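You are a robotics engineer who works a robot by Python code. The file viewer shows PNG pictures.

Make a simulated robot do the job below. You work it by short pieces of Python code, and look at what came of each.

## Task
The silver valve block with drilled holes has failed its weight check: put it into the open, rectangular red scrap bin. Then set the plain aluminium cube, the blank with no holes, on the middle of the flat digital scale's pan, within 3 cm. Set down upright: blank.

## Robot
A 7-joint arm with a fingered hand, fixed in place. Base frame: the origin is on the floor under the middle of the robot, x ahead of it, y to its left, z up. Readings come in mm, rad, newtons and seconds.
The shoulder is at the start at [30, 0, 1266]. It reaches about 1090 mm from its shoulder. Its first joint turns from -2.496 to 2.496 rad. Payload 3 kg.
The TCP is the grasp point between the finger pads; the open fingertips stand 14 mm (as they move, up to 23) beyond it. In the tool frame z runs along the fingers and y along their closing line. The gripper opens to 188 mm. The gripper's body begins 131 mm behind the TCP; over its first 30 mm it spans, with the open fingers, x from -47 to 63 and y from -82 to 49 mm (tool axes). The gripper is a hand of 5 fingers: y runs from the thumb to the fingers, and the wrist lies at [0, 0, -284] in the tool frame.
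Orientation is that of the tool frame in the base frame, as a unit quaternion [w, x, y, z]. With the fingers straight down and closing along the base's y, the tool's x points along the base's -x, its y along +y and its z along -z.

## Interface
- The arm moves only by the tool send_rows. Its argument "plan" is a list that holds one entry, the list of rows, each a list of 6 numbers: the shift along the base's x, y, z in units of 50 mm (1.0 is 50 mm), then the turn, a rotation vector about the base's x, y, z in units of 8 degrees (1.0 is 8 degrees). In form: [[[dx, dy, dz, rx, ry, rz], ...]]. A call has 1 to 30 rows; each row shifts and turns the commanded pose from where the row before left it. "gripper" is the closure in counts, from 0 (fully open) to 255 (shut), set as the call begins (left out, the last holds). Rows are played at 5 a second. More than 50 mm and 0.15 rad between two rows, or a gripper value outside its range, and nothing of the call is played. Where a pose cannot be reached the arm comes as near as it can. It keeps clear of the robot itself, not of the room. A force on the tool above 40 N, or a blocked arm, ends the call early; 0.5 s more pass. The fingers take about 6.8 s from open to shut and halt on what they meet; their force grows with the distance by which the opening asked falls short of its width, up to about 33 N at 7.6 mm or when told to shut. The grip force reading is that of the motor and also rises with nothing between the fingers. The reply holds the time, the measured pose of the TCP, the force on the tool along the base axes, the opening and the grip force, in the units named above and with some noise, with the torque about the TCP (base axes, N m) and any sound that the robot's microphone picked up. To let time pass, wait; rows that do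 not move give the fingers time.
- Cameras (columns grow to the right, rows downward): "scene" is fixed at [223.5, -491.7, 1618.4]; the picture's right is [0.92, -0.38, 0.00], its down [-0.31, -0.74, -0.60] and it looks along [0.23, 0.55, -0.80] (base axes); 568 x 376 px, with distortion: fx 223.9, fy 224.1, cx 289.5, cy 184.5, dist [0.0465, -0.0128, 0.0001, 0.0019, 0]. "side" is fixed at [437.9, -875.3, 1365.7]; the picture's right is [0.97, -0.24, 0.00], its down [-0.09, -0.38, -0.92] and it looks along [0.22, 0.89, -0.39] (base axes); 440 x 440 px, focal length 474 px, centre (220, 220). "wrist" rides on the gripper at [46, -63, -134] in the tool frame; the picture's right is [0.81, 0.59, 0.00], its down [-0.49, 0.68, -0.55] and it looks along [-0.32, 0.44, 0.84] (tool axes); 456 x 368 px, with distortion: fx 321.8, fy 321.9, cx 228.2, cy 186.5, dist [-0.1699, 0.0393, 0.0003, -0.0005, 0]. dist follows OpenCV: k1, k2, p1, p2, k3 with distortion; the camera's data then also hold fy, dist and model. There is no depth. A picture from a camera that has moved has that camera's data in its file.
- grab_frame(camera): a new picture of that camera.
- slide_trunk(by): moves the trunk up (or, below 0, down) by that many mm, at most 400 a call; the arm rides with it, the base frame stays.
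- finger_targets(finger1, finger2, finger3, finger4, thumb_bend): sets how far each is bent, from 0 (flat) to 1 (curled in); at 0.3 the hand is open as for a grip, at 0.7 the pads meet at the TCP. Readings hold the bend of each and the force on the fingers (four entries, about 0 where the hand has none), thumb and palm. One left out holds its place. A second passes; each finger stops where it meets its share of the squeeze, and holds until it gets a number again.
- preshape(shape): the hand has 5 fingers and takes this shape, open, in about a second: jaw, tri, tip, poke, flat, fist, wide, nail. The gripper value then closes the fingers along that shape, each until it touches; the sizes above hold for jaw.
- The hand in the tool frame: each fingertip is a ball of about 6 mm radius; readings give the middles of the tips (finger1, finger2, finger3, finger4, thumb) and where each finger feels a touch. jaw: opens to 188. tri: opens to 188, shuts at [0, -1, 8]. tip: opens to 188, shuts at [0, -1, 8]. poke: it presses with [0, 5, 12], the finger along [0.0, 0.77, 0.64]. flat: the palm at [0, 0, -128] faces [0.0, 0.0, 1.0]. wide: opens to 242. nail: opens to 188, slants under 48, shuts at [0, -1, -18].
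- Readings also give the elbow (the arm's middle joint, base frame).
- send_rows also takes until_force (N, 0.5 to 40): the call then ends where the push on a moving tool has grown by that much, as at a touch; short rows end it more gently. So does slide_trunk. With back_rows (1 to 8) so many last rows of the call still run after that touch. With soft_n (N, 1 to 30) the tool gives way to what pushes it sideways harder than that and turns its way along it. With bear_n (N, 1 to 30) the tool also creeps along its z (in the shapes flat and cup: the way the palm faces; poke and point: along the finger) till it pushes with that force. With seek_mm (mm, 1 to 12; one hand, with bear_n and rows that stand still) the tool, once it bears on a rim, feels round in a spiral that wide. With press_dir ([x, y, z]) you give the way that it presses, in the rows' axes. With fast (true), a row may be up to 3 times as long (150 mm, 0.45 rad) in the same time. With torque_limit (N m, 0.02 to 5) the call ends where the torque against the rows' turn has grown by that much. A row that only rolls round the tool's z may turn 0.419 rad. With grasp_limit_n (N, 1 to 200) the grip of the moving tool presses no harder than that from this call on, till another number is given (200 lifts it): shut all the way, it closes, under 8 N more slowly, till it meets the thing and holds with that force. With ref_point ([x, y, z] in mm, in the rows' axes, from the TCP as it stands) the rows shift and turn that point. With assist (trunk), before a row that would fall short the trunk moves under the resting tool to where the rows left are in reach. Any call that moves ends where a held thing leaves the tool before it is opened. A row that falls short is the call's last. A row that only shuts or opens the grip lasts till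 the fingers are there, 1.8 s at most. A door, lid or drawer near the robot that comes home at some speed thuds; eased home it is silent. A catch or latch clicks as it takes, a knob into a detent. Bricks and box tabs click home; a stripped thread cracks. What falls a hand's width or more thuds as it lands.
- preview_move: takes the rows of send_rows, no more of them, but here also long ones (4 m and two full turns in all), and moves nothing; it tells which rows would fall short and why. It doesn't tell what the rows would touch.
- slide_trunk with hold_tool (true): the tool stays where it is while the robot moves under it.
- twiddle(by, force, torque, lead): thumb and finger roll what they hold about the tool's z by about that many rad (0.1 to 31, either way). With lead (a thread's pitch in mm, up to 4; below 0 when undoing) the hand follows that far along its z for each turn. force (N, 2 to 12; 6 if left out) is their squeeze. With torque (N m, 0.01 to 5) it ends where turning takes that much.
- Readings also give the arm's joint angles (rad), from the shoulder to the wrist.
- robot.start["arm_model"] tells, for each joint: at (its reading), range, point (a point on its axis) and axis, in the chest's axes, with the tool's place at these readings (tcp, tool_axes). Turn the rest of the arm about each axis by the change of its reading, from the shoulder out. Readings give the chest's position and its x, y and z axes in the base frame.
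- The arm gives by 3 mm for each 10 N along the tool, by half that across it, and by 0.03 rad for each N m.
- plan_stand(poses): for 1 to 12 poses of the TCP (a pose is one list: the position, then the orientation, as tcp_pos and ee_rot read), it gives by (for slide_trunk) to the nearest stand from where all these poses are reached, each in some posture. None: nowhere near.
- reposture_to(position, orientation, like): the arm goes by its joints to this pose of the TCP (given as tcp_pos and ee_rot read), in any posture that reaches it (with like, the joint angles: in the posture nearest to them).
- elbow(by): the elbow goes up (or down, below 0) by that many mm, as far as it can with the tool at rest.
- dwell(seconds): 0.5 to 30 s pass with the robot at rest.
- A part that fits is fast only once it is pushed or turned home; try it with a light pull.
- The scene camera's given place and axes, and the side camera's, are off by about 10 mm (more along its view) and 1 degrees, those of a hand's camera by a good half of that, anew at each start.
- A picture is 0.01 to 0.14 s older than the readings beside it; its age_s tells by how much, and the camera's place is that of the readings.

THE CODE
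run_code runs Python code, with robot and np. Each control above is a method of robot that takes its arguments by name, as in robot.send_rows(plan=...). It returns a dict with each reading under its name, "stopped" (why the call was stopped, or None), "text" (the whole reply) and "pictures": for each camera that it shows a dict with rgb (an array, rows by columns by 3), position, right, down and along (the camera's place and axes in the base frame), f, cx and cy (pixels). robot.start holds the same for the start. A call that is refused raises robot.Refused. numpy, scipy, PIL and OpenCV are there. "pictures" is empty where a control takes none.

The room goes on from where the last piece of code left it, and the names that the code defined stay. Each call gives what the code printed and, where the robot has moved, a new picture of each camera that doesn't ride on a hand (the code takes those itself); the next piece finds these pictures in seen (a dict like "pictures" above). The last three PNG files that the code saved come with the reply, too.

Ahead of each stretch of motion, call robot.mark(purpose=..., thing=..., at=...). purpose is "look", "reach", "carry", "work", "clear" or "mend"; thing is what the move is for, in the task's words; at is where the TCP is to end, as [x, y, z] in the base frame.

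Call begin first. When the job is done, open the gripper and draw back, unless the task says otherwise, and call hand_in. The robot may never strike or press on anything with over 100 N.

Request:
begin()

```text
The code runs in /workdir/runs/start0.
clock: 0.0
tcp_pos: [636.6, -74.2, 1284.1]
ee_rot: [-0.001, 0.0, 1.0, 0.0]
wrist_force: [-0.9, -0.6, -0.3]
wrist_torque: [-0.01, -0.02, -0.02]
gripper_width: 188.0
grip_force: 0.0
shape: jaw
bend: [0.3, 0.3, 0.3, 0.3, 0.3]
finger forces: [0.0, 0.1, 0.0, 0.0, 0.0, 0.0]
fingertips: [[95.1, -31.8, 8.0], [58.8, 81.4, 7.9], [-58.4, 81.4, 7.6], [-94.8, -31.6, 8.7], [-0.6, -99.6, 7.7]]
joint angles: [0.209, 0.422, -0.054, -0.045, 0.037, 0.686, -1.66]
elbow: [437.1, -55.2, 1573.4]
trunk travel left (down, up): [-374.0, 116.0]
chest position: [-0.4, -0.1, 1351.3]
chest axes: [[1.0, -0.0002, 0.0], [0.0002, 1.0, 0.0], [0.0, 0.0, 1.0]]
at 0 s; pictures: scene, side
```

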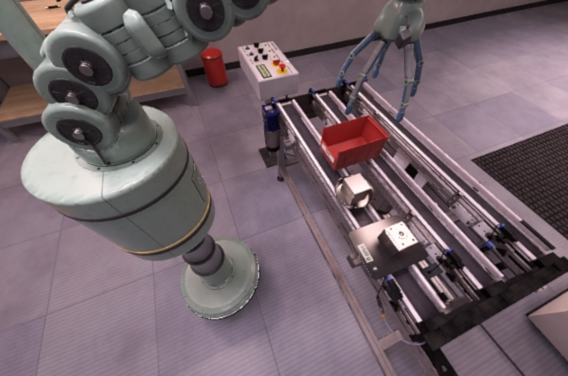

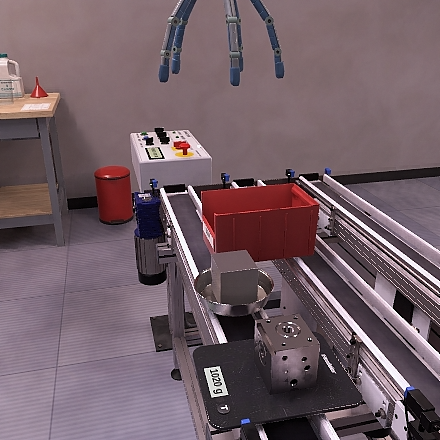

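```python
from PIL import Image
import cv2
print(robot.start.keys())
print(robot.start['arm_model'])
P={}
for c in ['scene','side','wrist']:
    r=robot.grab_frame(camera=c)
    P[c]=r['pictures'][c]
    print(c,{k:v for k,v in P[c].items() if k!='rgb'})
def up(img,name,box=None,s=3):
    im=Image.fromarray(img)
    if box: im=im.crop(box)
    im=im.resize((im.width*s,im.height*s),Image.BICUBIC); im.save(name)
up(P['scene']['rgb'],'a.png',(290,90,470,300),5)
up(P['side']['rgb'],'b.png',(170,170,390,440),4)
up(P['wrist']['rgb'],'c.png',None,2)
```

```text
dict_keys(['stopped', 'text', 'clock', 'tcp_pos', 'ee_rot', 'wrist_force', 'wrist_torque', 'gripper_width', 'grip_force', 'shape', 'bend', 'finger forces', 'fingertips', 'joint angles', 'elbow', 'trunk travel left (down, up)', 'chest position', 'chest axes', 'pictures', 'arm_model'])
{'at': [0.20979, 0.4215, -0.05393, -0.04608, 0.03665, 0.68661, -1.65998], 'range': [[-2.46091, 2.46091], [-0.41888, 0.64577], [-0.62832, 0.62832], [-0.29671, 0.64577], [-2.86234, 2.86234], [-0.68068, 0.68068], [-3.00197, 3.00197]], 'point': [[30.0, 0.0, -85.0], [98.5, -14.6, 95.6], [212.2, -35.4, 132.1], [436.6, -56.6, 220.5], [489.9, -61.4, 249.0], [636.9, -74.6, 216.6], [636.9, -74.6, 156.6]], 'axis': [[0.0, 0.0, -1.0], [0.6246, 2.9342, 0.0], [0.5898, -0.1256, -1.9069], [0.4259, 3.9751, -0.13], [0.8794, -0.0789, 0.4695], [0.2682, 2.988, -0.0005], [-0.0005, -0.0001, -1.0]], 'slides': [False, False, False, False, False, False, False], 'tcp': [636.8, -74.6, -67.2], 'tool_axes': [[-1.0, 0.0003, 0.0005], [0.0003, 1.0, -0.0001], [-0.0005, -0.0001, -1.0]]}
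scene {'position': array([ 223.5, -491.7, 1618.4]), 'right': array([ 0.9237, -0.3831,  0.    ]), 'down': array([-0.3078, -0.7422, -0.5953]), 'along': array([ 0.2281,  0.5499, -0.8035]), 'f': 223.9, 'cx': 289.5, 'cy': 184.5, 'fy': 224.1, 'dist': array([ 0.0465, -0.0128,  0.0001,  0.0019,  0.    ]), 'model': 'radial', 'age_s': 0.112}
side {'position': array([ 437.9, -875.3, 1365.7]), 'right': array([ 0.9702, -0.2424,  0.    ]), 'down': array([-0.0945, -0.3781, -0.9209]), 'along': array([ 0.2233,  0.8935, -0.3897]), 'f': 473.8, 'cx': 220.0, 'cy': 220.0, 'age_s': 0.087}
wrist {'position': array([ 591. , -137.6, 1417.8]), 'right': array([-8.091e-01,  5.876e-01,  8.000e-04]), 'down': array([0.4927, 0.6778, 0.5458]), 'along': array([ 0.3202,  0.442 , -0.8379]), 'f': 321.8, 'cx': 228.2, 'cy': 186.5, 'fy': 321.9, 'dist': array([-0.1699,  0.0393,  0.0003, -0.0005,  0.    ]), 'model': 'radial', 'age_s': 0.024}
at 0 s; pictures: a.png, b.png, c.png
```

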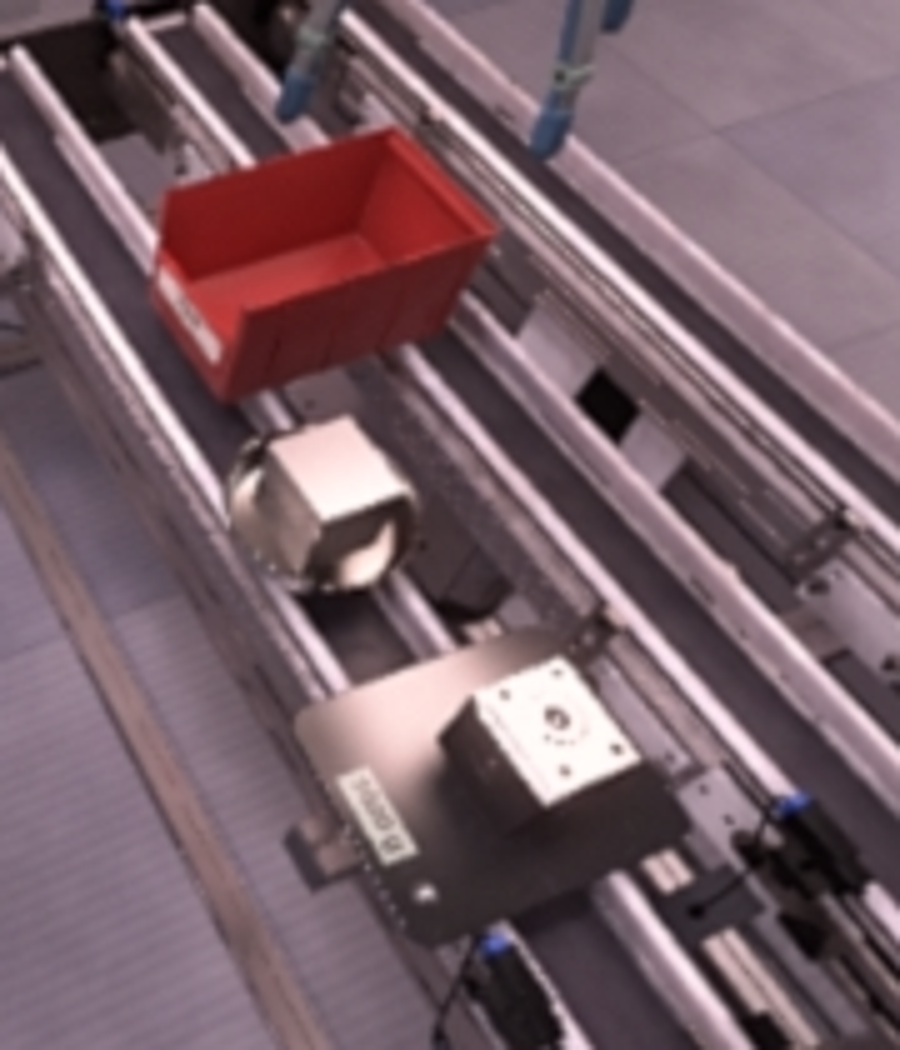

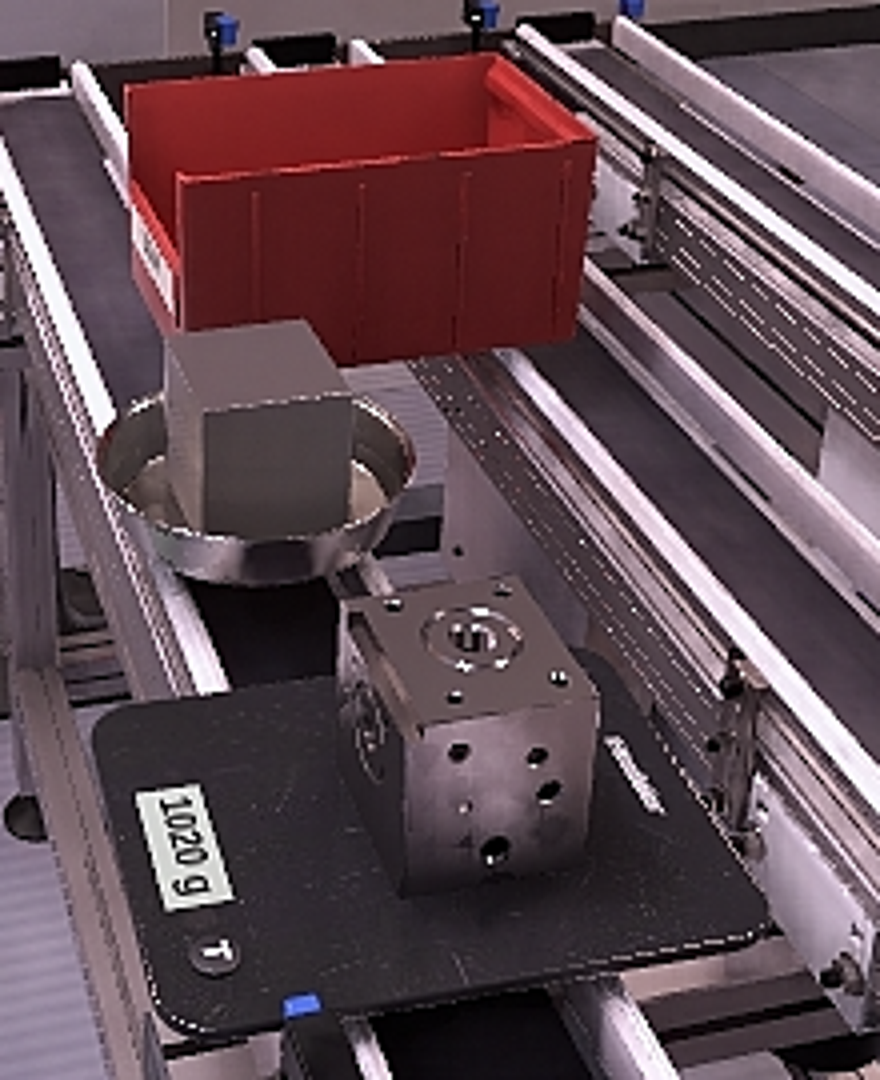

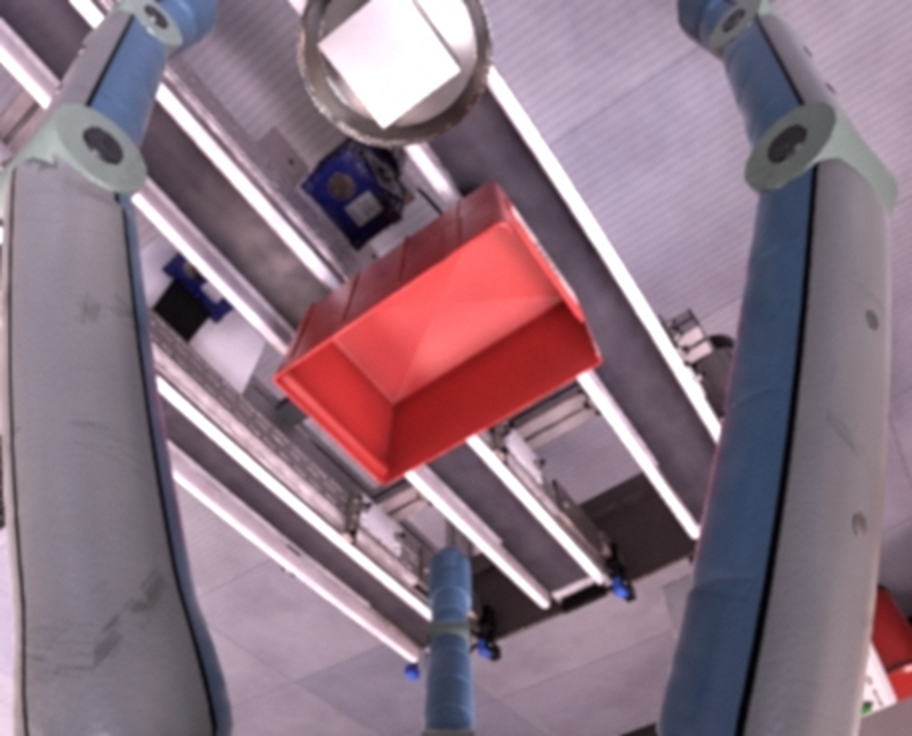

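```python
from scipy.spatial.transform import Rotation as Rot
from scipy.optimize import least_squares
def camRK(p):
    R=np.array([p['right'],p['down'],p['along']],float)
    u,_,vt=np.linalg.svd(R);R=u@vt
    K=np.array([[p['f'],0,p['cx']],[0,p.get('fy',p['f']),p['cy']],[0,0,1.]])
    d=np.array(p.get('dist',np.zeros(5)),float)
    return R,K,d
def ray(p,uv):
    R,K,d=camRK(p)
    n=cv2.undistortPointsIter(np.array([[uv]],float),K,d,None,None,(cv2.TERM_CRITERIA_COUNT,50,0))[0,0]
    v=R.T@np.array([n[0],n[1],1]);return np.array(p['position'],float),v/np.linalg.norm(v)
def proj(p,X):
    R,K,d=camRK(p)
    X=np.atleast_2d(X).astype(float)
    Y=(X-p['position'])@R.T
    return cv2.projectPoints(Y,np.zeros(3),np.zeros(3),K,d)[0][:,0]
def tri(obs):
    A=np.zeros((3,3));b=np.zeros(3);rs=[]
    for p,uv in obs:
        o,v=ray(p,uv);M=np.eye(3)-np.outer(v,v);A+=M;b+=M@o;rs.append((o,M))
    X=np.linalg.solve(A,b)
    return X,[round(np.linalg.norm(M@(X-o)),1) for o,M in rs]
def onz(p,uv,z):
    o,v=ray(p,uv);return o+v*(z-o[2])/v[2]
sc=lambda x,y:(290+x/5-.5,90+y/5-.5)
sd=lambda x,y:(170+x/4-.5,170+y/4-.5)
wr=lambda x,y:(x/2-.5,y/2-.5)
OB={
'v-+':dict(scene=sc(470,697),side=sd(343,601)),
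'v++':dict(scene=sc(560,657),side=sd(520,575)),
'v+-':dict(scene=sc(640,760),side=sd(598,692)),
'v--':dict(scene=sc(548,806),side=sd(412,728)),
'vc':dict(scene=sc(559,719),side=sd(471,637)),
'b-+':dict(scene=sc(268,445),side=sd(166,338),wrist=wr(460,68)),
'b++':dict(scene=sc(349,417),side=sd(305,320),wrist=wr(383,127)),
'b+-':dict(scene=sc(405,489),side=sd(352,396),wrist=wr(318,44)),
'b--':dict(scene=sc(322,519),side=sd(203,409)),
'r-+':dict(scene=sc(165,190),side=sd(126,87),wrist=wr(601,360)),
'r++':dict(scene=sc(393,128),side=sd(500,54),wrist=wr(384,484)),
'r+-':dict(scene=sc(497,232),side=sd(597,136),wrist=wr(275,380)),
'r--':dict(scene=sc(243,310),side=sd(180,177),wrist=wr(510,217)),
'T':dict(scene=sc(425,892),side=sd(214,953)),
'd1':dict(scene=sc(336,778),side=sd(136,793)),
'd2':dict(scene=sc(367,765),side=sd(197,785)),
'd3':dict(scene=sc(415,853),side=sd(236,901)),
'd4':dict(scene=sc(385,868),side=sd(167,911)),
}
np.set_printoptions(precision=1,suppress=True)
for k,o in OB.items():
    print(k,*tri([(P[c],uv) for c,uv in o.items()]))
# fingertips as calibration
s=robot.start
def Rq(q): return Rot.from_quat([q[1],q[2],q[3],q[0]]).as_matrix()
tips=np.array(s['fingertips'])@Rq(s['ee_rot']).T+s['tcp_pos']
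print(tips)
from PIL import ImageDraw
def over(p,pts,name,box=None,s=4,lines=[]):
    im=Image.fromarray(p['rgb'])
    if box: im=im.crop(box)
    else: box=(0,0)
    im=im.resize((im.width*s,im.height*s),Image.BICUBIC);d=ImageDraw.Draw(im)
    f=lambda X:(proj(p,X)+.5-box[:2])*s
    if len(pts):
      for u in f(np.array(pts)): d.ellipse([u[0]-3,u[1]-3,u[0]+3,u[1]+3],outline=(0,255,0))
    for L in lines:
        d.line([tuple(u) for u in f(np.array(L))],fill=(0,255,0))
    im.save(name)
over(P['scene'],tips,'a.png',(320,0,450,130),7)
over(P['side'],tips,'b.png',(145,0,305,110),6)
over(P['wrist'],tips,'c.png',None,2)
```

```text
v-+ [ 629.1 -312.3  950.1] [np.float64(4.6), np.float64(4.6)]
v++ [ 701.2 -310.5  948.8] [np.float64(4.3), np.float64(4.3)]
v+- [ 698.  -386.2  950.9] [np.float64(4.4), np.float64(4.4)]
v-- [ 628.5 -388.5  950.2] [np.float64(5.1), np.float64(5.1)]
vc [ 667.9 -346.5  952.3] [np.float64(3.0), np.float64(3.0)]
b-+ [616.5 -88.4 951.8] [np.float64(6.4), np.float64(1.9), np.float64(6.1)]
b++ [685.  -89.1 953.9] [np.float64(5.3), np.float64(1.6), np.float64(4.4)]
b+- [ 686.  -160.3  950.5] [np.float64(4.2), np.float64(1.1), np.float64(3.7)]
b-- [ 614.8 -158.7  951.4] [np.float64(3.3), np.float64(3.3)]
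r-+ [648.7 149.5 995.4] [np.float64(9.1), np.float64(0.9), np.float64(9.8)]
r++ [874.4 147.7 996. ] [np.float64(9.2), np.float64(6.7), np.float64(5.8)]
r+- [874.5   6.3 995. ] [np.float64(5.5), np.float64(5.3), np.float64(1.9)]
r-- [644.3   8.2 993.2] [np.float64(8.3), np.float64(3.6), np.float64(6.2)]
T [ 560.8 -393.7  874.7] [np.float64(2.0), np.float64(2.0)]
d1 [ 551.3 -307.7  873.9] [np.float64(2.8), np.float64(2.8)]
d2 [ 575.8 -307.8  873.3] [np.float64(2.3), np.float64(2.3)]
d3 [ 573.4 -369.6  871.2] [np.float64(4.0), np.float64(4.0)]
d4 [ 548.1 -370.9  873.9] [np.float64(3.7), np.float64(3.7)]
[[ 541.5 -106.  1276.3]
 [ 577.8    7.2 1276.3]
 [ 695.     7.2 1276.4]
 [ 731.4 -105.8 1275.2]
 [ 637.2 -173.8 1276.4]]
at 0 s; pictures: a.png, b.png, c.png
```

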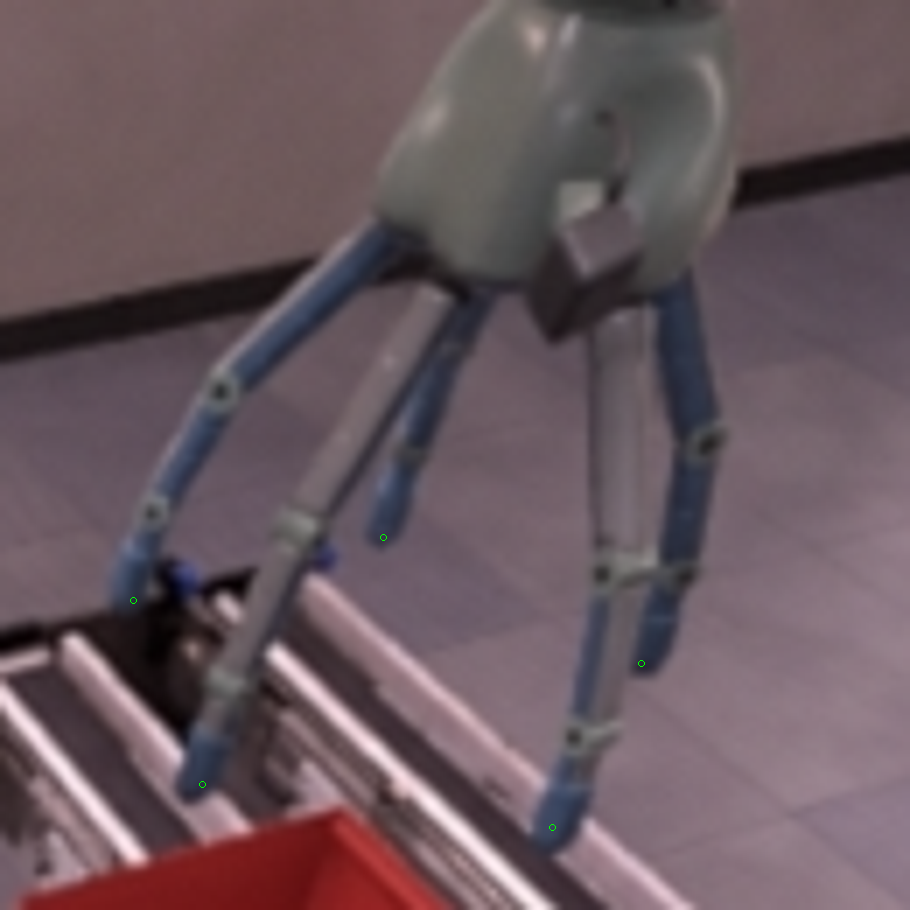

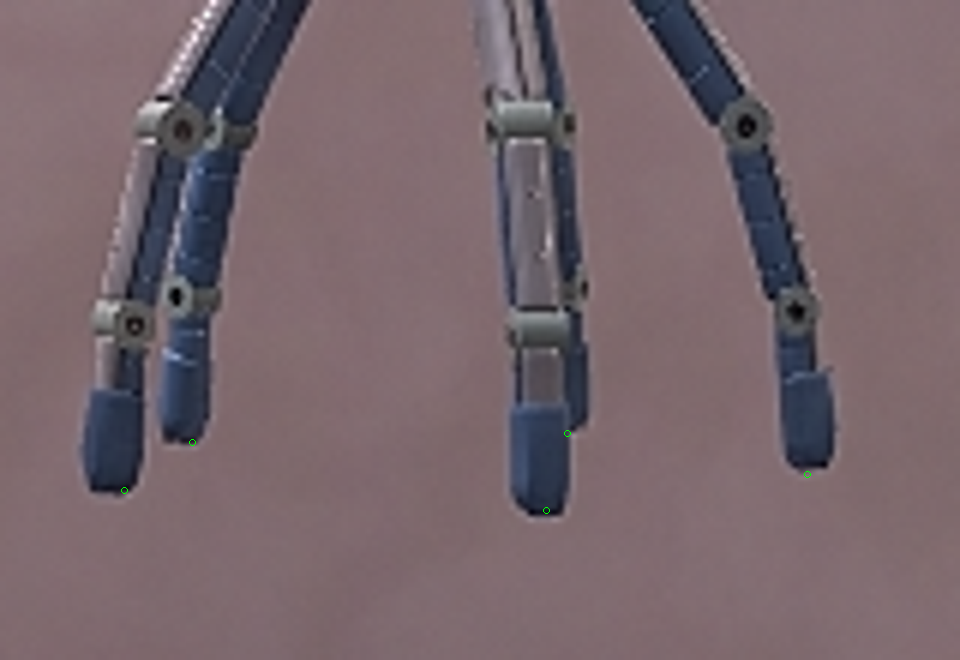

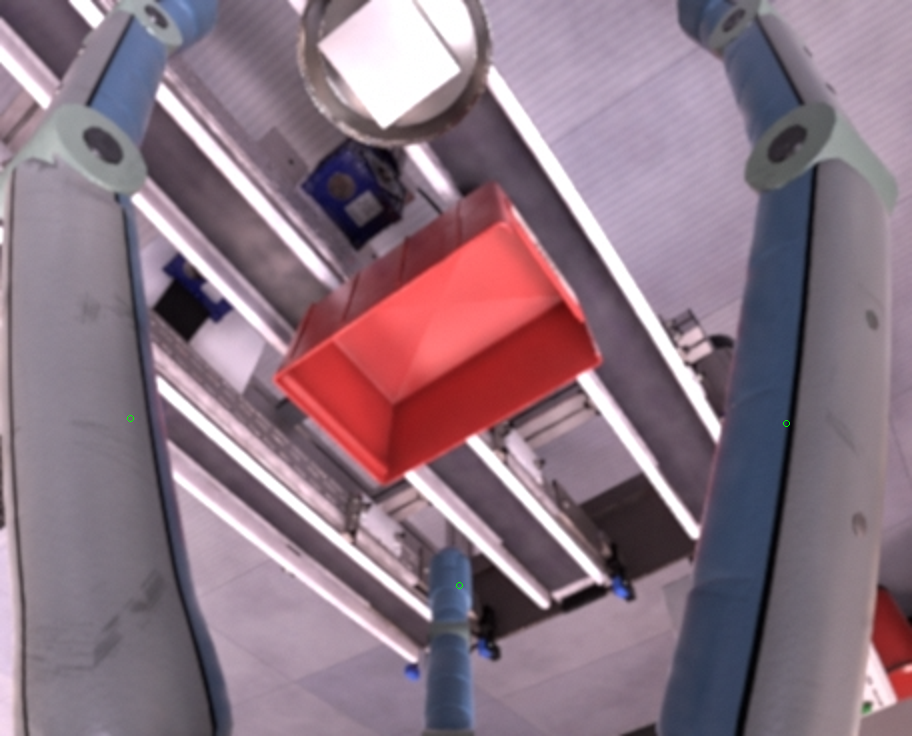

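```python
s2=lambda x,y:(145+x/6-.5,y/6-.5)
c2=lambda x,y:(320+x/7-.5,y/7-.5)
KN=[]  # known points: (pic key, uv, X, sigma)
for i,uv in enumerate([(113,470),(184,423),(565,410),(808,448),(541,492)]): KN.append(('side',s2(*uv),tips[i],0.7))
for i,uv in enumerate([(197,782),(130,592),(386,532),(648,660),(556,833)]): KN.append(('scene',c2(*uv),tips[i],0.6))
KN.append(('wrist',wr(451,563),tips[2],2.5))
def corr(p,d):
    R,K,_=camRK(p);q=dict(p)
    R2=Rot.from_rotvec(d[3:]).as_matrix()@R
    q['position']=np.array(p['position'])+R.T@d[:3]
    q['right'],q['down'],q['along']=R2
    return q
cams=['scene','side','wrist']
base=lambda k:[c for c in cams if k.startswith(c)][0]
def BA():
    global D,XS,C
    keys=list(OB)
    X0=np.array([tri([(P[c],uv) for c,uv in OB[k].items()])[0] for k in keys])
    def res(x):
        d={c:x[6*i:6*i+6]*[1,1,1,1e-3,1e-3,1e-3] for i,c in enumerate(cams)}
        X=dict(zip(keys,x[18:].reshape(-1,3)))
        Cc={k:corr(P[k],d[base(k)]) for k in P}
        r=[]
        for k in keys:
            for c,uv in OB[k].items(): r+=list((proj(Cc[c],X[k])[0]-uv)/0.7)
        for c,uv,Xk,sg in KN: r+=list((proj(Cc[c],Xk)[0]-uv)/sg)
        for c in cams:
            f=0.55 if c=='wrist' else 1
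            r+=list(d[c]/(f*np.array([6,6,10,.011,.011,.011])))
        for g in 'vbr':
            z=np.array([X[g+t][2] for t in ['-+','++','+-','--']]);r+=list((z-z.mean())/0.7)
        return np.array(r)
    o=least_squares(res,np.r_[np.zeros(18),X0.ravel()],loss='soft_l1')
    D={c:o.x[6*i:6*i+6]*[1,1,1,1e-3,1e-3,1e-3] for i,c in enumerate(cams)}
    XS=dict(zip(keys,o.x[18:].reshape(-1,3)));C={k:corr(P[k],D[base(k)]) for k in P}
    print('rms',np.sqrt(np.mean(o.fun**2)));print(o.x[:18].reshape(3,6))
    for k in keys: print(k,XS[k])
BA()
zs=np.mean([XS[k][2] for k in ['T','d1','d2','d3','d4']]);print('scale z',zs)
for n,uv in dict(l1=(92,740),l2=(155,1000),f1=(210,1030),f2=(750,940),r1=(770,910),r2=(630,675),b1=(130,703),b2=(330,678)).items(): print(n,onz(C['side'],sd(*uv),zs))
for n,uv in dict(l1=(297,735),l2=(410,925),f1=(450,940),f2=(680,835),r1=(688,810),b1=(320,700),b2=(530,628)).items(): print(n,onz(C['scene'],sc(*uv),zs))
print('bin floor corner',tri([(C['scene'],sc(357,234)),(C['wrist'],wr(394,402))]))
print('bin outer bottom +-',tri([(C['scene'],sc(432,338)),(C['side'],sd(574,340))]))
# finger joints f4
for n,a,b in [('pip4',(746,125),(707,441)),('dip4',(796,311),(685,572)),('pip2',(212,131),(220,390)),('dip2',(177,296),(152,512))]:
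    X,e=tri([(C['side'],s2(*a)),(C['scene'],c2(*b))]);t=(X-s['tcp_pos'])@Rq(s['ee_rot']);print(n,t,np.hypot(*t[:2]),e)
circ=lambda c,r,z:[[c[0]+r*np.cos(a),c[1]+r*np.sin(a),z] for a in np.linspace(0,2*np.pi,60)]
rim=[('side',sd(*u)) for u in [(97,470),(415,460),(270,541),(150,525),(370,517),(130,410),(385,412)]]+[('wrist',wr(*u)) for u in [(298,50),(492,50),(395,145),(330,118),(465,115)]]
def rr(x): return [np.hypot(*(onz(C[c],uv,x[2])[:2]-x[:2]))-x[3] for c,uv in rim]
o=least_squares(rr,[650,-125,910,70]);print('dish',o.x,o.fun)
dish=o.x
over(C['side'],list(XS.values()),'b.png',(170,170,390,440),4,[circ(dish,dish[3],dish[2])])
over(C['wrist'],list(XS.values()),'c.png',(120,0,320,260),4,[circ(dish,dish[3],dish[2])])
over(C['scene'],list(XS.values()),'a.png',(290,90,470,300),5,[circ(dish,dish[3],dish[2])])
```

```text
rms 0.49853394689733993
[[ -0.9  -5.3  12.4   6.7 -11.7   7.9]
 [  3.7  -1.3  11.9   4.5   4.   -3.7]
 [  2.4   3.4 -11.    3.7  -6.   -3. ]]
v-+ [ 632.3 -311.4  952.6]
v++ [ 702.3 -311.   952.4]
v+- [ 700.7 -383.7  952.6]
v-- [ 632.5 -385.9  952.6]
vc [ 669.5 -345.6  954.5]
b-+ [616.9 -88.4 951.9]
b++ [685.9 -87.9 952. ]
b+- [ 685.7 -160.7  951.7]
b-- [ 617.5 -159.3  952. ]
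r-+ [650.9 154.6 990.3]
r++ [880.1 154.8 990.2]
r+- [879.1  11.7 990.3]
r-- [645.5  10.5 990.4]
T [ 563.  -393.7  879.7]
d1 [ 554.1 -309.   878.8]
d2 [ 577.8 -309.2  877.9]
d3 [ 576.6 -369.7  876.7]
d4 [ 551.6 -371.   879.3]
scale z 878.4525858291605
l1 [ 543.7 -274.8  878.5]
l2 [ 539.2 -407.6  878.5]
f1 [ 553.6 -424.   878.5]
f2 [ 740.5 -431.6  878.5]
r1 [ 754.  -420.8  878.5]
r2 [ 764.7 -289.1  878.5]
b1 [ 562.8 -256.3  878.5]
b2 [ 645.3 -260.7  878.5]
l1 [ 547.3 -272.4  878.5]
l2 [ 545.8 -406.   878.5]
f1 [ 563.5 -422.4  878.5]
f2 [ 741.3 -423.4  878.5]
r1 [ 758.1 -412.4  878.5]
b1 [ 576.3 -256.   878.5]
b2 [ 749.8 -263.9  878.5]
bin floor corner (array([870.2, 146. , 878.3]), [np.float64(0.8), np.float64(0.8)])
bin outer bottom +- (array([876.4,  19.3, 860.5]), [np.float64(3.8), np.float64(3.8)])
pip4 [-74.5 -29.1 -72.9] 80.00712930023931 [np.float64(0.3), np.float64(0.3)]
dip4 [-89.4 -33.  -27.6] 95.26679594915939 [np.float64(0.2), np.float64(0.2)]
pip2 [ 50.6  64.5 -71.4] 82.04540047471828 [np.float64(0.4), np.float64(0.4)]
dip2 [ 60.9  74.3 -27.4] 96.07647625033762 [np.float64(0.5), np.float64(0.5)]
dish [ 651.  -124.7  904.8   74.3] [ 0.4 -0.1 -1.2  2.4 -1.1 -0.9  0.7 -0.1 -0.7  0.5  0.5 -0.4]
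at 0 s; pictures: b.png, c.png, a.png
```

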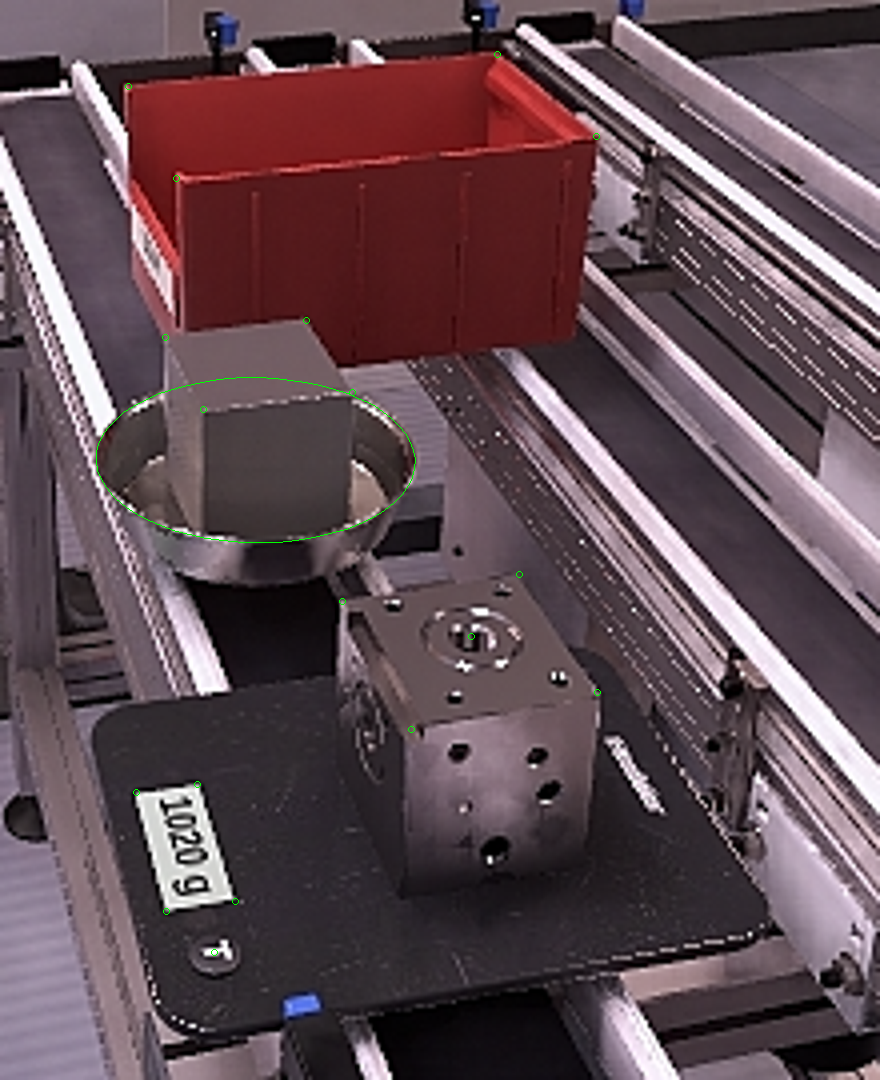

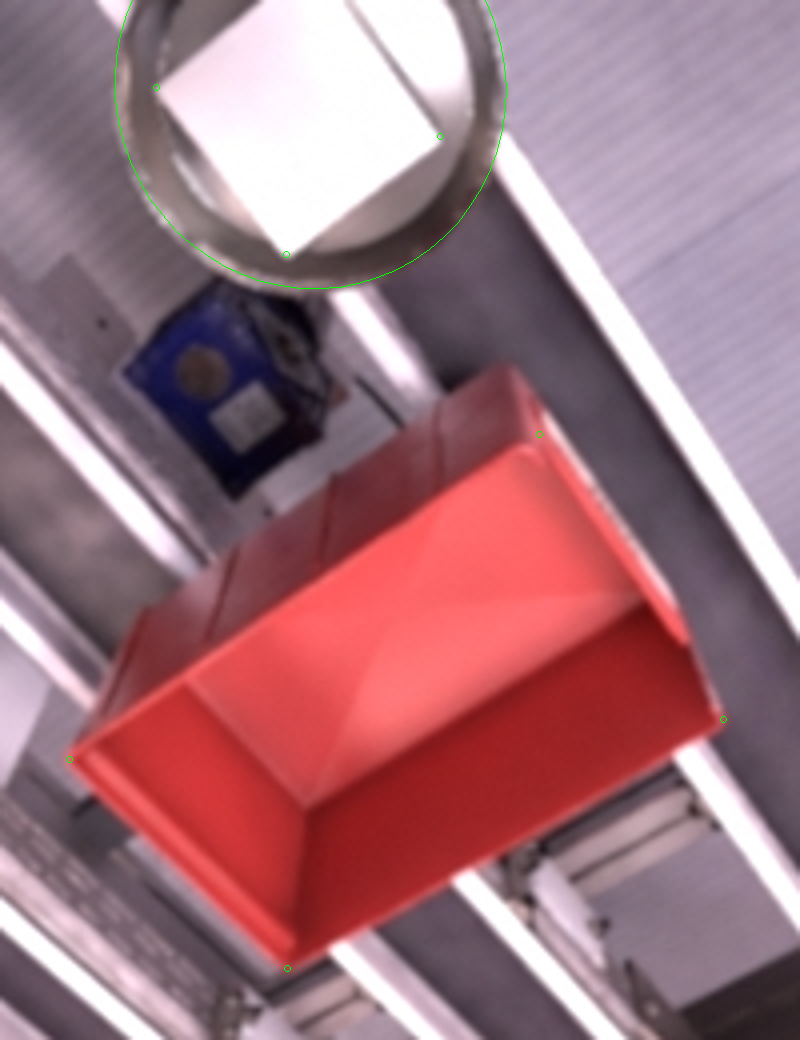

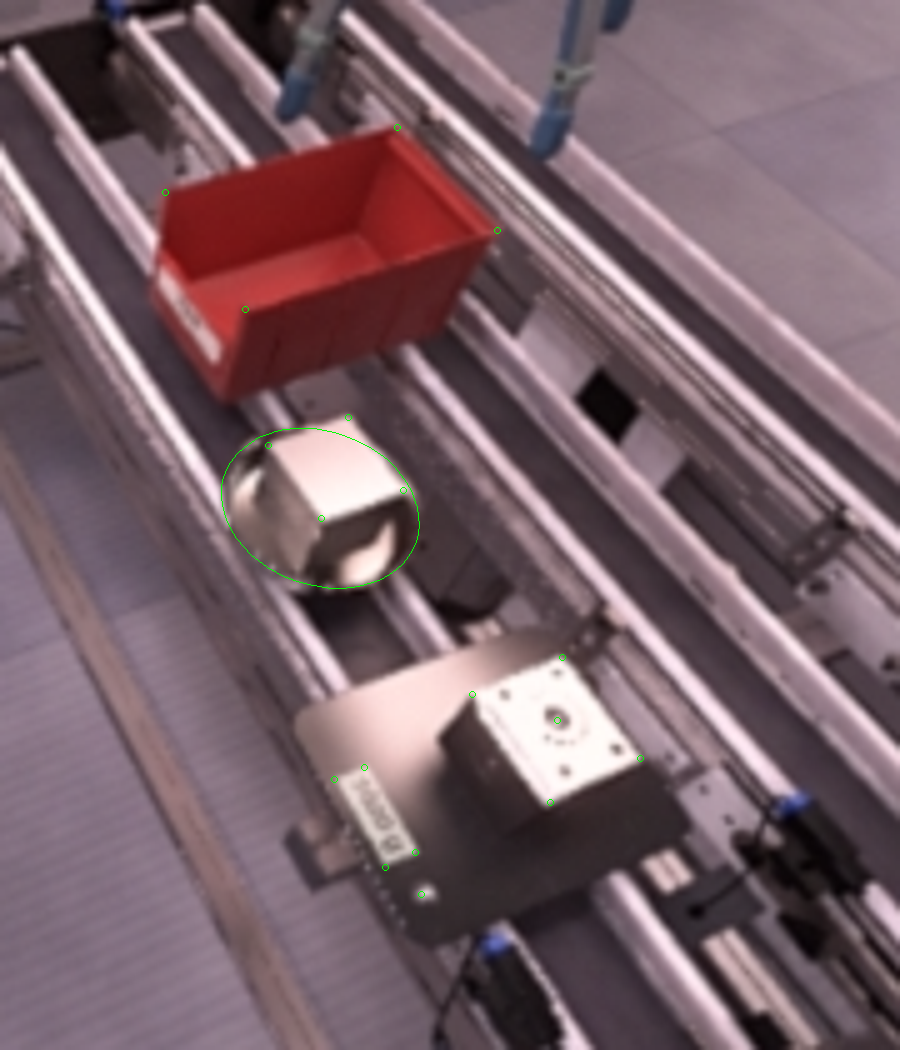

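```python
R0=Rq([0,0,1,0])
def Ryaw(deg): return Rot.from_euler('z',deg,degrees=True).as_matrix()@R0
def quat(R):
    q=Rot.from_matrix(R).as_quat();return [float(q[3]),float(q[0]),float(q[1]),float(q[2])]
Rg=Ryaw(-90);print(Rg)
poses=[[672,-348,1030],[672,-348,942],[680,-300,1090],[762,83,1090],[762,83,928],[656,-124,1040],[656,-124,942]]
print(robot.plan_stand(poses=[p+quat(Rg) for p in poses])['text'])
cmdp=np.array(s['tcp_pos'],float);cmdR=Rq(s['ee_rot'])
from scipy.interpolate import BSpline
def path_rows(ctrl,Rend=None,n=None,vmax=38,p0=None,Rs=None):
    p0=cmdp if p0 is None else p0; Rs=cmdR if Rs is None else Rs
    pts=np.array([p0]+list(ctrl),float);k=min(2,len(pts)-1)
    t=np.r_[[0]*k,np.linspace(0,1,len(pts)-k+1),[1]*k]
    Q=BSpline(t,pts,k)(np.linspace(0,1,600));L=np.r_[0,np.cumsum(np.linalg.norm(np.diff(Q,axis=0),axis=1))]
    rv=np.zeros(3) if Rend is None else Rot.from_matrix(Rend@Rs.T).as_rotvec()
    def prof(n):
        u=(np.arange(n)+.5)/n;v=np.sin(np.pi/2*np.minimum(1,np.minimum(u,1-u)/0.3));return np.r_[0,np.cumsum(v)/v.sum()]
    if n is None:
        n=2
        while np.diff(prof(n)).max()*L[-1]>vmax or np.diff(prof(n)).max()*np.linalg.norm(rv)>0.13: n+=1
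    f=prof(n);W=np.array([np.interp(f*L[-1],L,Q[:,i]) for i in range(3)]).T
    rows=np.c_[np.diff(W,axis=0)/50,np.outer(np.diff(f),rv)/np.radians(8)]
    return rows.tolist(),W
rows,W=path_rows([[672,-348,1140],[672,-348,1020]],Rg);print(len(rows));print(W)
print(robot.preview_move(plan=[rows])['text'])
allr=rows+[list((np.array(b)-a)/50)+[0,0,0] for a,b in zip([[672,-348,1020],[672,-348,942],[672,-348,1090],[762,83,1090],[762,83,928],[762,83,1040],[656,-124,1040]],[[672,-348,942],[672,-348,1090],[762,83,1090],[762,83,928],[762,83,1040],[656,-124,1040],[656,-124,942]])]
print(robot.preview_move(plan=[allr])['text'])
```

```text
[[-0.  1.  0.]
 [ 1.  0.  0.]
 [ 0.  0. -1.]]
by: None
16
[[ 636.6  -74.2 1284.1]
 [ 637.2  -78.7 1281.7]
 [ 638.9  -91.8 1274.7]
 [ 641.5 -111.9 1263.6]
 [ 644.7 -136.8 1249.4]
 [ 648.2 -163.6 1233.2]
 [ 651.6 -190.1 1216.1]
 [ 654.9 -216.  1198.2]
 [ 658.2 -241.2 1179.3]
 [ 661.3 -265.4 1159.1]
 [ 664.3 -288.3 1137.4]
 [ 667.  -309.2 1113.8]
 [ 669.3 -327.2 1088. ]
 [ 670.9 -339.8 1062.2]
 [ 671.8 -346.1 1040. ]
 [ 672.  -347.9 1025.2]
 [ 672.  -348.  1020. ]]
would fall short: row 4, 5, 6, 7, 8, 9, 10, 11, 12 (row 4: joint 6 at its end (1 is at the shoulder); short by 18.0 mm and 0.07 rad; no clear posture reaches the last pose from here; it does with the tool turned by [-0.192, -0.192, 0.0] rad about the base axes; with assist the robot looks for a place from which the rows are in reach)
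fingertips at the last pose, as now bent (base frame): [[641.0, -253.0, 1011.0], [753.0, -289.0, 1011.0], [753.0, -407.0, 1011.0], [641.0, -443.0, 1012.0], [572.0, -348.0, 1011.0]]
would fall short: row 4, 5, 6, 7, 8, 9, 10, 11, 12, 13, 14, 15, 16, 17, 18, 19, 20, 21, 22 (row 4: joint 6 at its end (1 is at the shoulder); short by 18.0 mm and 0.07 rad; another posture of the arm reaches the last pose; with assist the robot looks for a place from which the rows are in reach)
fingertips at the last pose, as now bent (base frame): [[625.0, -29.0, 933.0], [737.0, -65.0, 933.0], [737.0, -183.0, 933.0], [625.0, -219.0, 934.0], [556.0, -124.0, 933.0]]
at 0 s; pictures: scene, side
```

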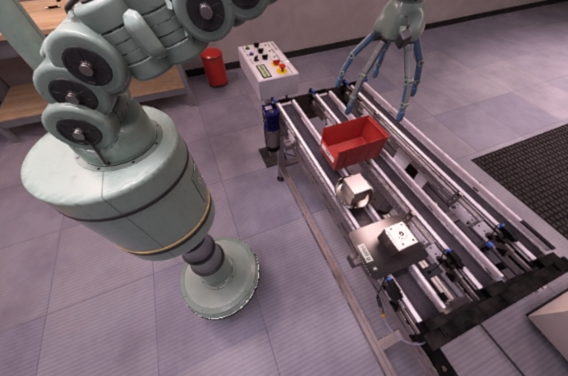

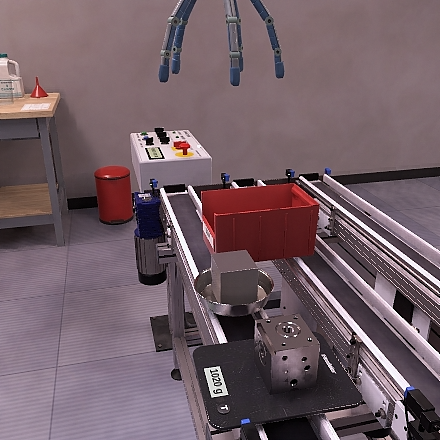

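```python
for p in poses:
    print(p,robot.plan_stand(poses=[p+quat(Rg)])['text'])
AM=robot.start['arm_model'];q_at=np.array(AM['at']);rng=np.array(AM['range'])
def fk(q,chest=np.array([-0.4,-0.1,1351.3])):
    R=np.eye(3);t=np.zeros(3)
    for i in range(7):
        Ri=Rot.from_rotvec(np.array(AM['axis'][i])*(q[i]-q_at[i])).as_matrix();p=np.array(AM['point'][i])
        t=t+R@(p-Ri@p);R=R@Ri
    return R@AM['tcp']+t+chest,R@np.array(AM['tool_axes']).T
def ik(p,R,q0,dz=0):
    def r(q):
        a,b=fk(q);a=a+[0,0,dz]
        return np.r_[a-p,300*Rot.from_matrix(b@R.T).as_rotvec(),0.5*(q-q0)]
    o=least_squares(r,np.clip(q0,rng[:,0]+1e-4,rng[:,1]-1e-4),bounds=(rng[:,0],rng[:,1]))
    return o.x,np.linalg.norm(o.fun[:6])
np.set_printoptions(precision=2,suppress=True)
for dz in [110,0,-100,-200,-300,-370]:
    print(dz)
    for p in [[636,-74,1284]]+poses:
        q,e=ik(np.array(p),Rg,np.r_[q_at[:6],-0.1],dz);print('  ',p,q,round(e,1))
```

```text
[672, -348, 1030] by: None
[672, -348, 942] by: None
[680, -300, 1090] by: None
[762, 83, 1090] by: None
[762, 83, 928] by: None
[656, -124, 1040] by: 0.0
[656, -124, 942] by: 0.0
110
   [636, -74, 1284] [ 0.21  0.46 -0.06  0.01  0.02  0.57 -0.09] 0.0
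   [672, -348, 1030] [ 0.51  0.65 -0.01 -0.1  -0.01  0.46 -0.5 ] 108.9
   [672, -348, 942] [ 0.51  0.65 -0.01 -0.03 -0.    0.37 -0.5 ] 152.0
   [680, -300, 1090] [ 0.45  0.64 -0.01 -0.14 -0.01  0.53 -0.43] 80.6
   [762, 83, 1090] [-0.1   0.64 -0.01 -0.14 -0.01  0.52  0.11] 95.9
   [762, 83, 928] [-0.1   0.65 -0.01 -0.03 -0.    0.36  0.11] 164.7
   [656, -124, 1040] [ 0.21  0.65 -0.01 -0.08 -0.01  0.49 -0.2 ] 40.7
   [656, -124, 942] [ 0.21  0.65 -0.01 -0.   -0.    0.35 -0.2 ] 95.2
0
   [636, -74, 1284] [ 0.14  0.42 -0.01 -0.04  0.01  0.68 -0.12] 0.1
   [672, -348, 1030] [ 0.51  0.61 -0.01 -0.14 -0.    0.56 -0.5 ] 81.3
   [672, -348, 942] [ 0.51  0.65 -0.01 -0.12 -0.01  0.49 -0.5 ] 101.3
   [680, -300, 1090] [ 0.45  0.58 -0.01 -0.14 -0.    0.6  -0.43] 63.0
   [762, 83, 1090] [-0.1   0.58 -0.01 -0.14 -0.    0.59  0.11] 78.4
   [762, 83, 928] [-0.1   0.65 -0.01 -0.1  -0.01  0.47  0.11] 110.7
   [656, -124, 1040] [ 0.21  0.61 -0.01 -0.14 -0.    0.61 -0.2 ] 12.8
   [656, -124, 942] [ 0.21  0.65 -0.01 -0.1  -0.01  0.51 -0.2 ] 36.1
-100
   [636, -74, 1284] [ 0.14  0.34 -0.01 -0.    0.01  0.68 -0.12] 29.9
   [672, -348, 1030] [ 0.51  0.56 -0.01 -0.14 -0.    0.62 -0.5 ] 70.8
   [672, -348, 942] [ 0.51  0.61 -0.01 -0.14 -0.    0.57 -0.5 ] 79.4
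   [680, -300, 1090] [ 0.45  0.53 -0.01 -0.14 -0.    0.66 -0.43] 59.9
   [762, 83, 1090] [-0.1   0.53 -0.01 -0.14 -0.    0.65  0.11] 75.1
   [762, 83, 928] [-0.1   0.61 -0.01 -0.14 -0.    0.56  0.11] 86.4
   [656, -124, 1040] [ 0.21  0.55 -0.01 -0.14 -0.    0.68 -0.2 ] 3.4
   [656, -124, 942] [ 0.21  0.61 -0.01 -0.14 -0.    0.61 -0.2 ] 12.5
-200
   [636, -74, 1284] [ 0.14  0.28 -0.01  0.02  0.01  0.68 -0.12] 70.9
   [672, -348, 1030] [ 0.51  0.5  -0.01 -0.14  0.    0.67 -0.5 ] 72.4
   [672, -348, 942] [ 0.51  0.55 -0.01 -0.14 -0.    0.63 -0.5 ] 70.4
   [680, -300, 1090] [ 0.45  0.46 -0.01 -0.11  0.    0.68 -0.43] 69.3
   [762, 83, 1090] [-0.1   0.47 -0.01 -0.12  0.    0.68  0.11] 83.7
   [762, 83, 928] [-0.1   0.56 -0.01 -0.14 -0.    0.61  0.11] 75.7
   [656, -124, 1040] [ 0.21  0.47 -0.01 -0.08  0.    0.68 -0.19] 9.4
   [656, -124, 942] [ 0.21  0.55 -0.01 -0.14 -0.    0.68 -0.2 ] 3.3
-300
   [636, -74, 1284] [ 0.14  0.23 -0.01  0.03  0.02  0.68 -0.12] 119.9
   [672, -348, 1030] [ 0.51  0.44 -0.01 -0.11  0.    0.68 -0.5 ] 86.5
   [672, -348, 942] [ 0.51  0.5  -0.01 -0.14  0.    0.68 -0.5 ] 73.4
   [680, -300, 1090] [ 0.45  0.39 -0.01 -0.08  0.01  0.68 -0.43] 92.3
   [762, 83, 1090] [-0.09  0.4  -0.01 -0.09  0.01  0.68  0.11] 105.2
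   [762, 83, 928] [-0.1   0.51 -0.01 -0.14  0.    0.67  0.11] 77.0
   [656, -124, 1040] [ 0.21  0.39 -0.01 -0.04  0.01  0.68 -0.19] 31.3
   [656, -124, 942] [ 0.21  0.46 -0.01 -0.08  0.    0.68 -0.19] 9.7
-370
   [636, -74, 1284] [ 0.15  0.2  -0.01  0.03  0.02  0.68 -0.12] 157.5
   [672, -348, 1030] [ 0.51  0.39 -0.01 -0.08  0.01  0.68 -0.5 ] 104.0
   [672, -348, 942] [ 0.51  0.45 -0.01 -0.11  0.    0.68 -0.5 ] 82.9
   [680, -300, 1090] [ 0.45  0.35 -0.01 -0.06  0.01  0.68 -0.43] 115.0
   [762, 83, 1090] [-0.09  0.36 -0.01 -0.07  0.01  0.68  0.11] 126.9
   [762, 83, 928] [-0.1   0.46 -0.01 -0.12  0.    0.68  0.11] 85.0
   [656, -124, 1040] [ 0.21  0.34 -0.01 -0.01  0.01  0.68 -0.2 ] 54.3
   [656, -124, 942] [ 0.21  0.41 -0.01 -0.05  0.01  0.68 -0.19] 23.8
at 0 s; pictures: scene, side
```

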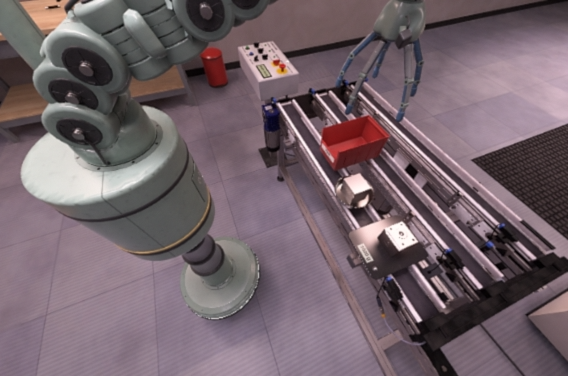

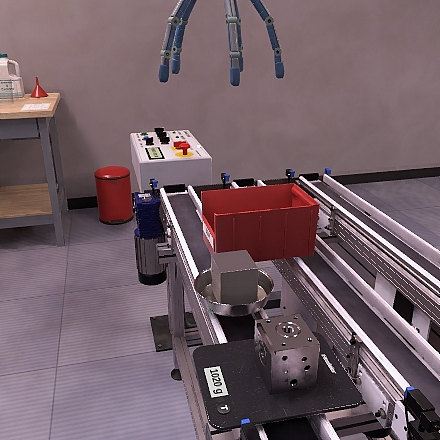

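```python
def Rl(yaw,ly,lx=0): return Rot.from_rotvec(np.radians([-lx,-ly,0])).as_matrix()@Ryaw(yaw)
def st(ps,R): return robot.plan_stand(poses=[list(map(float,p))+quat(R) for p in ps])['by']
pv=[[655,-348,1015],[668,-348,942],[665,-330,1000]]
pb=[[690,-100,1080],[725,83,1085],[745,83,930]]
pk=[[640,-124,1020],[652,-124,942]]
for ly,lx in [(6,0),(8,0),(10,0),(12,0),(14,0),(16,0),(18,0),(20,0),(8,4),(10,5),(12,6),(14,7)]:
    R=Rl(-90,ly,lx)
    print(ly,lx,[st([p],R) for p in pv+pb+pk],'all',st(pv+pb+pk,R))
```

```text
6 0 [None, None, None, 0.0, None, None, 0.0, 0.0] all None
8 0 [None, None, None, 0.0, 0.0, None, 0.0, 0.0] all None
10 0 [None, None, None, 0.0, 100.0, None, 0.0, 0.0] all None
12 0 [None, None, None, 0.0, 0.0, -100.0, 0.0, 0.0] all None
14 0 [0.0, None, 0.0, 0.0, 0.0, -100.0, 0.0, 0.0] all None
16 0 [0.0, -100.0, 0.0, 0.0, 0.0, 0.0, 0.0, 0.0] all -100.0
18 0 [0.0, -100.0, 0.0, 0.0, 0.0, 0.0, 0.0, 0.0] all -100.0
20 0 [0.0, 0.0, 0.0, 0.0, 0.0, 0.0, 0.0, 0.0] all 0.0
8 4 [None, None, None, 0.0, None, None, 0.0, 0.0] all None
10 5 [-100.0, None, -100.0, 0.0, 0.0, None, 0.0, 0.0] all None
12 6 [0.0, -100.0, 0.0, 0.0, 100.0, None, 0.0, 0.0] all None
14 7 [0.0, -100.0, 0.0, 0.0, 0.0, -100.0, 0.0, 0.0] all -100.0
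at 0 s; pictures: scene, side
```

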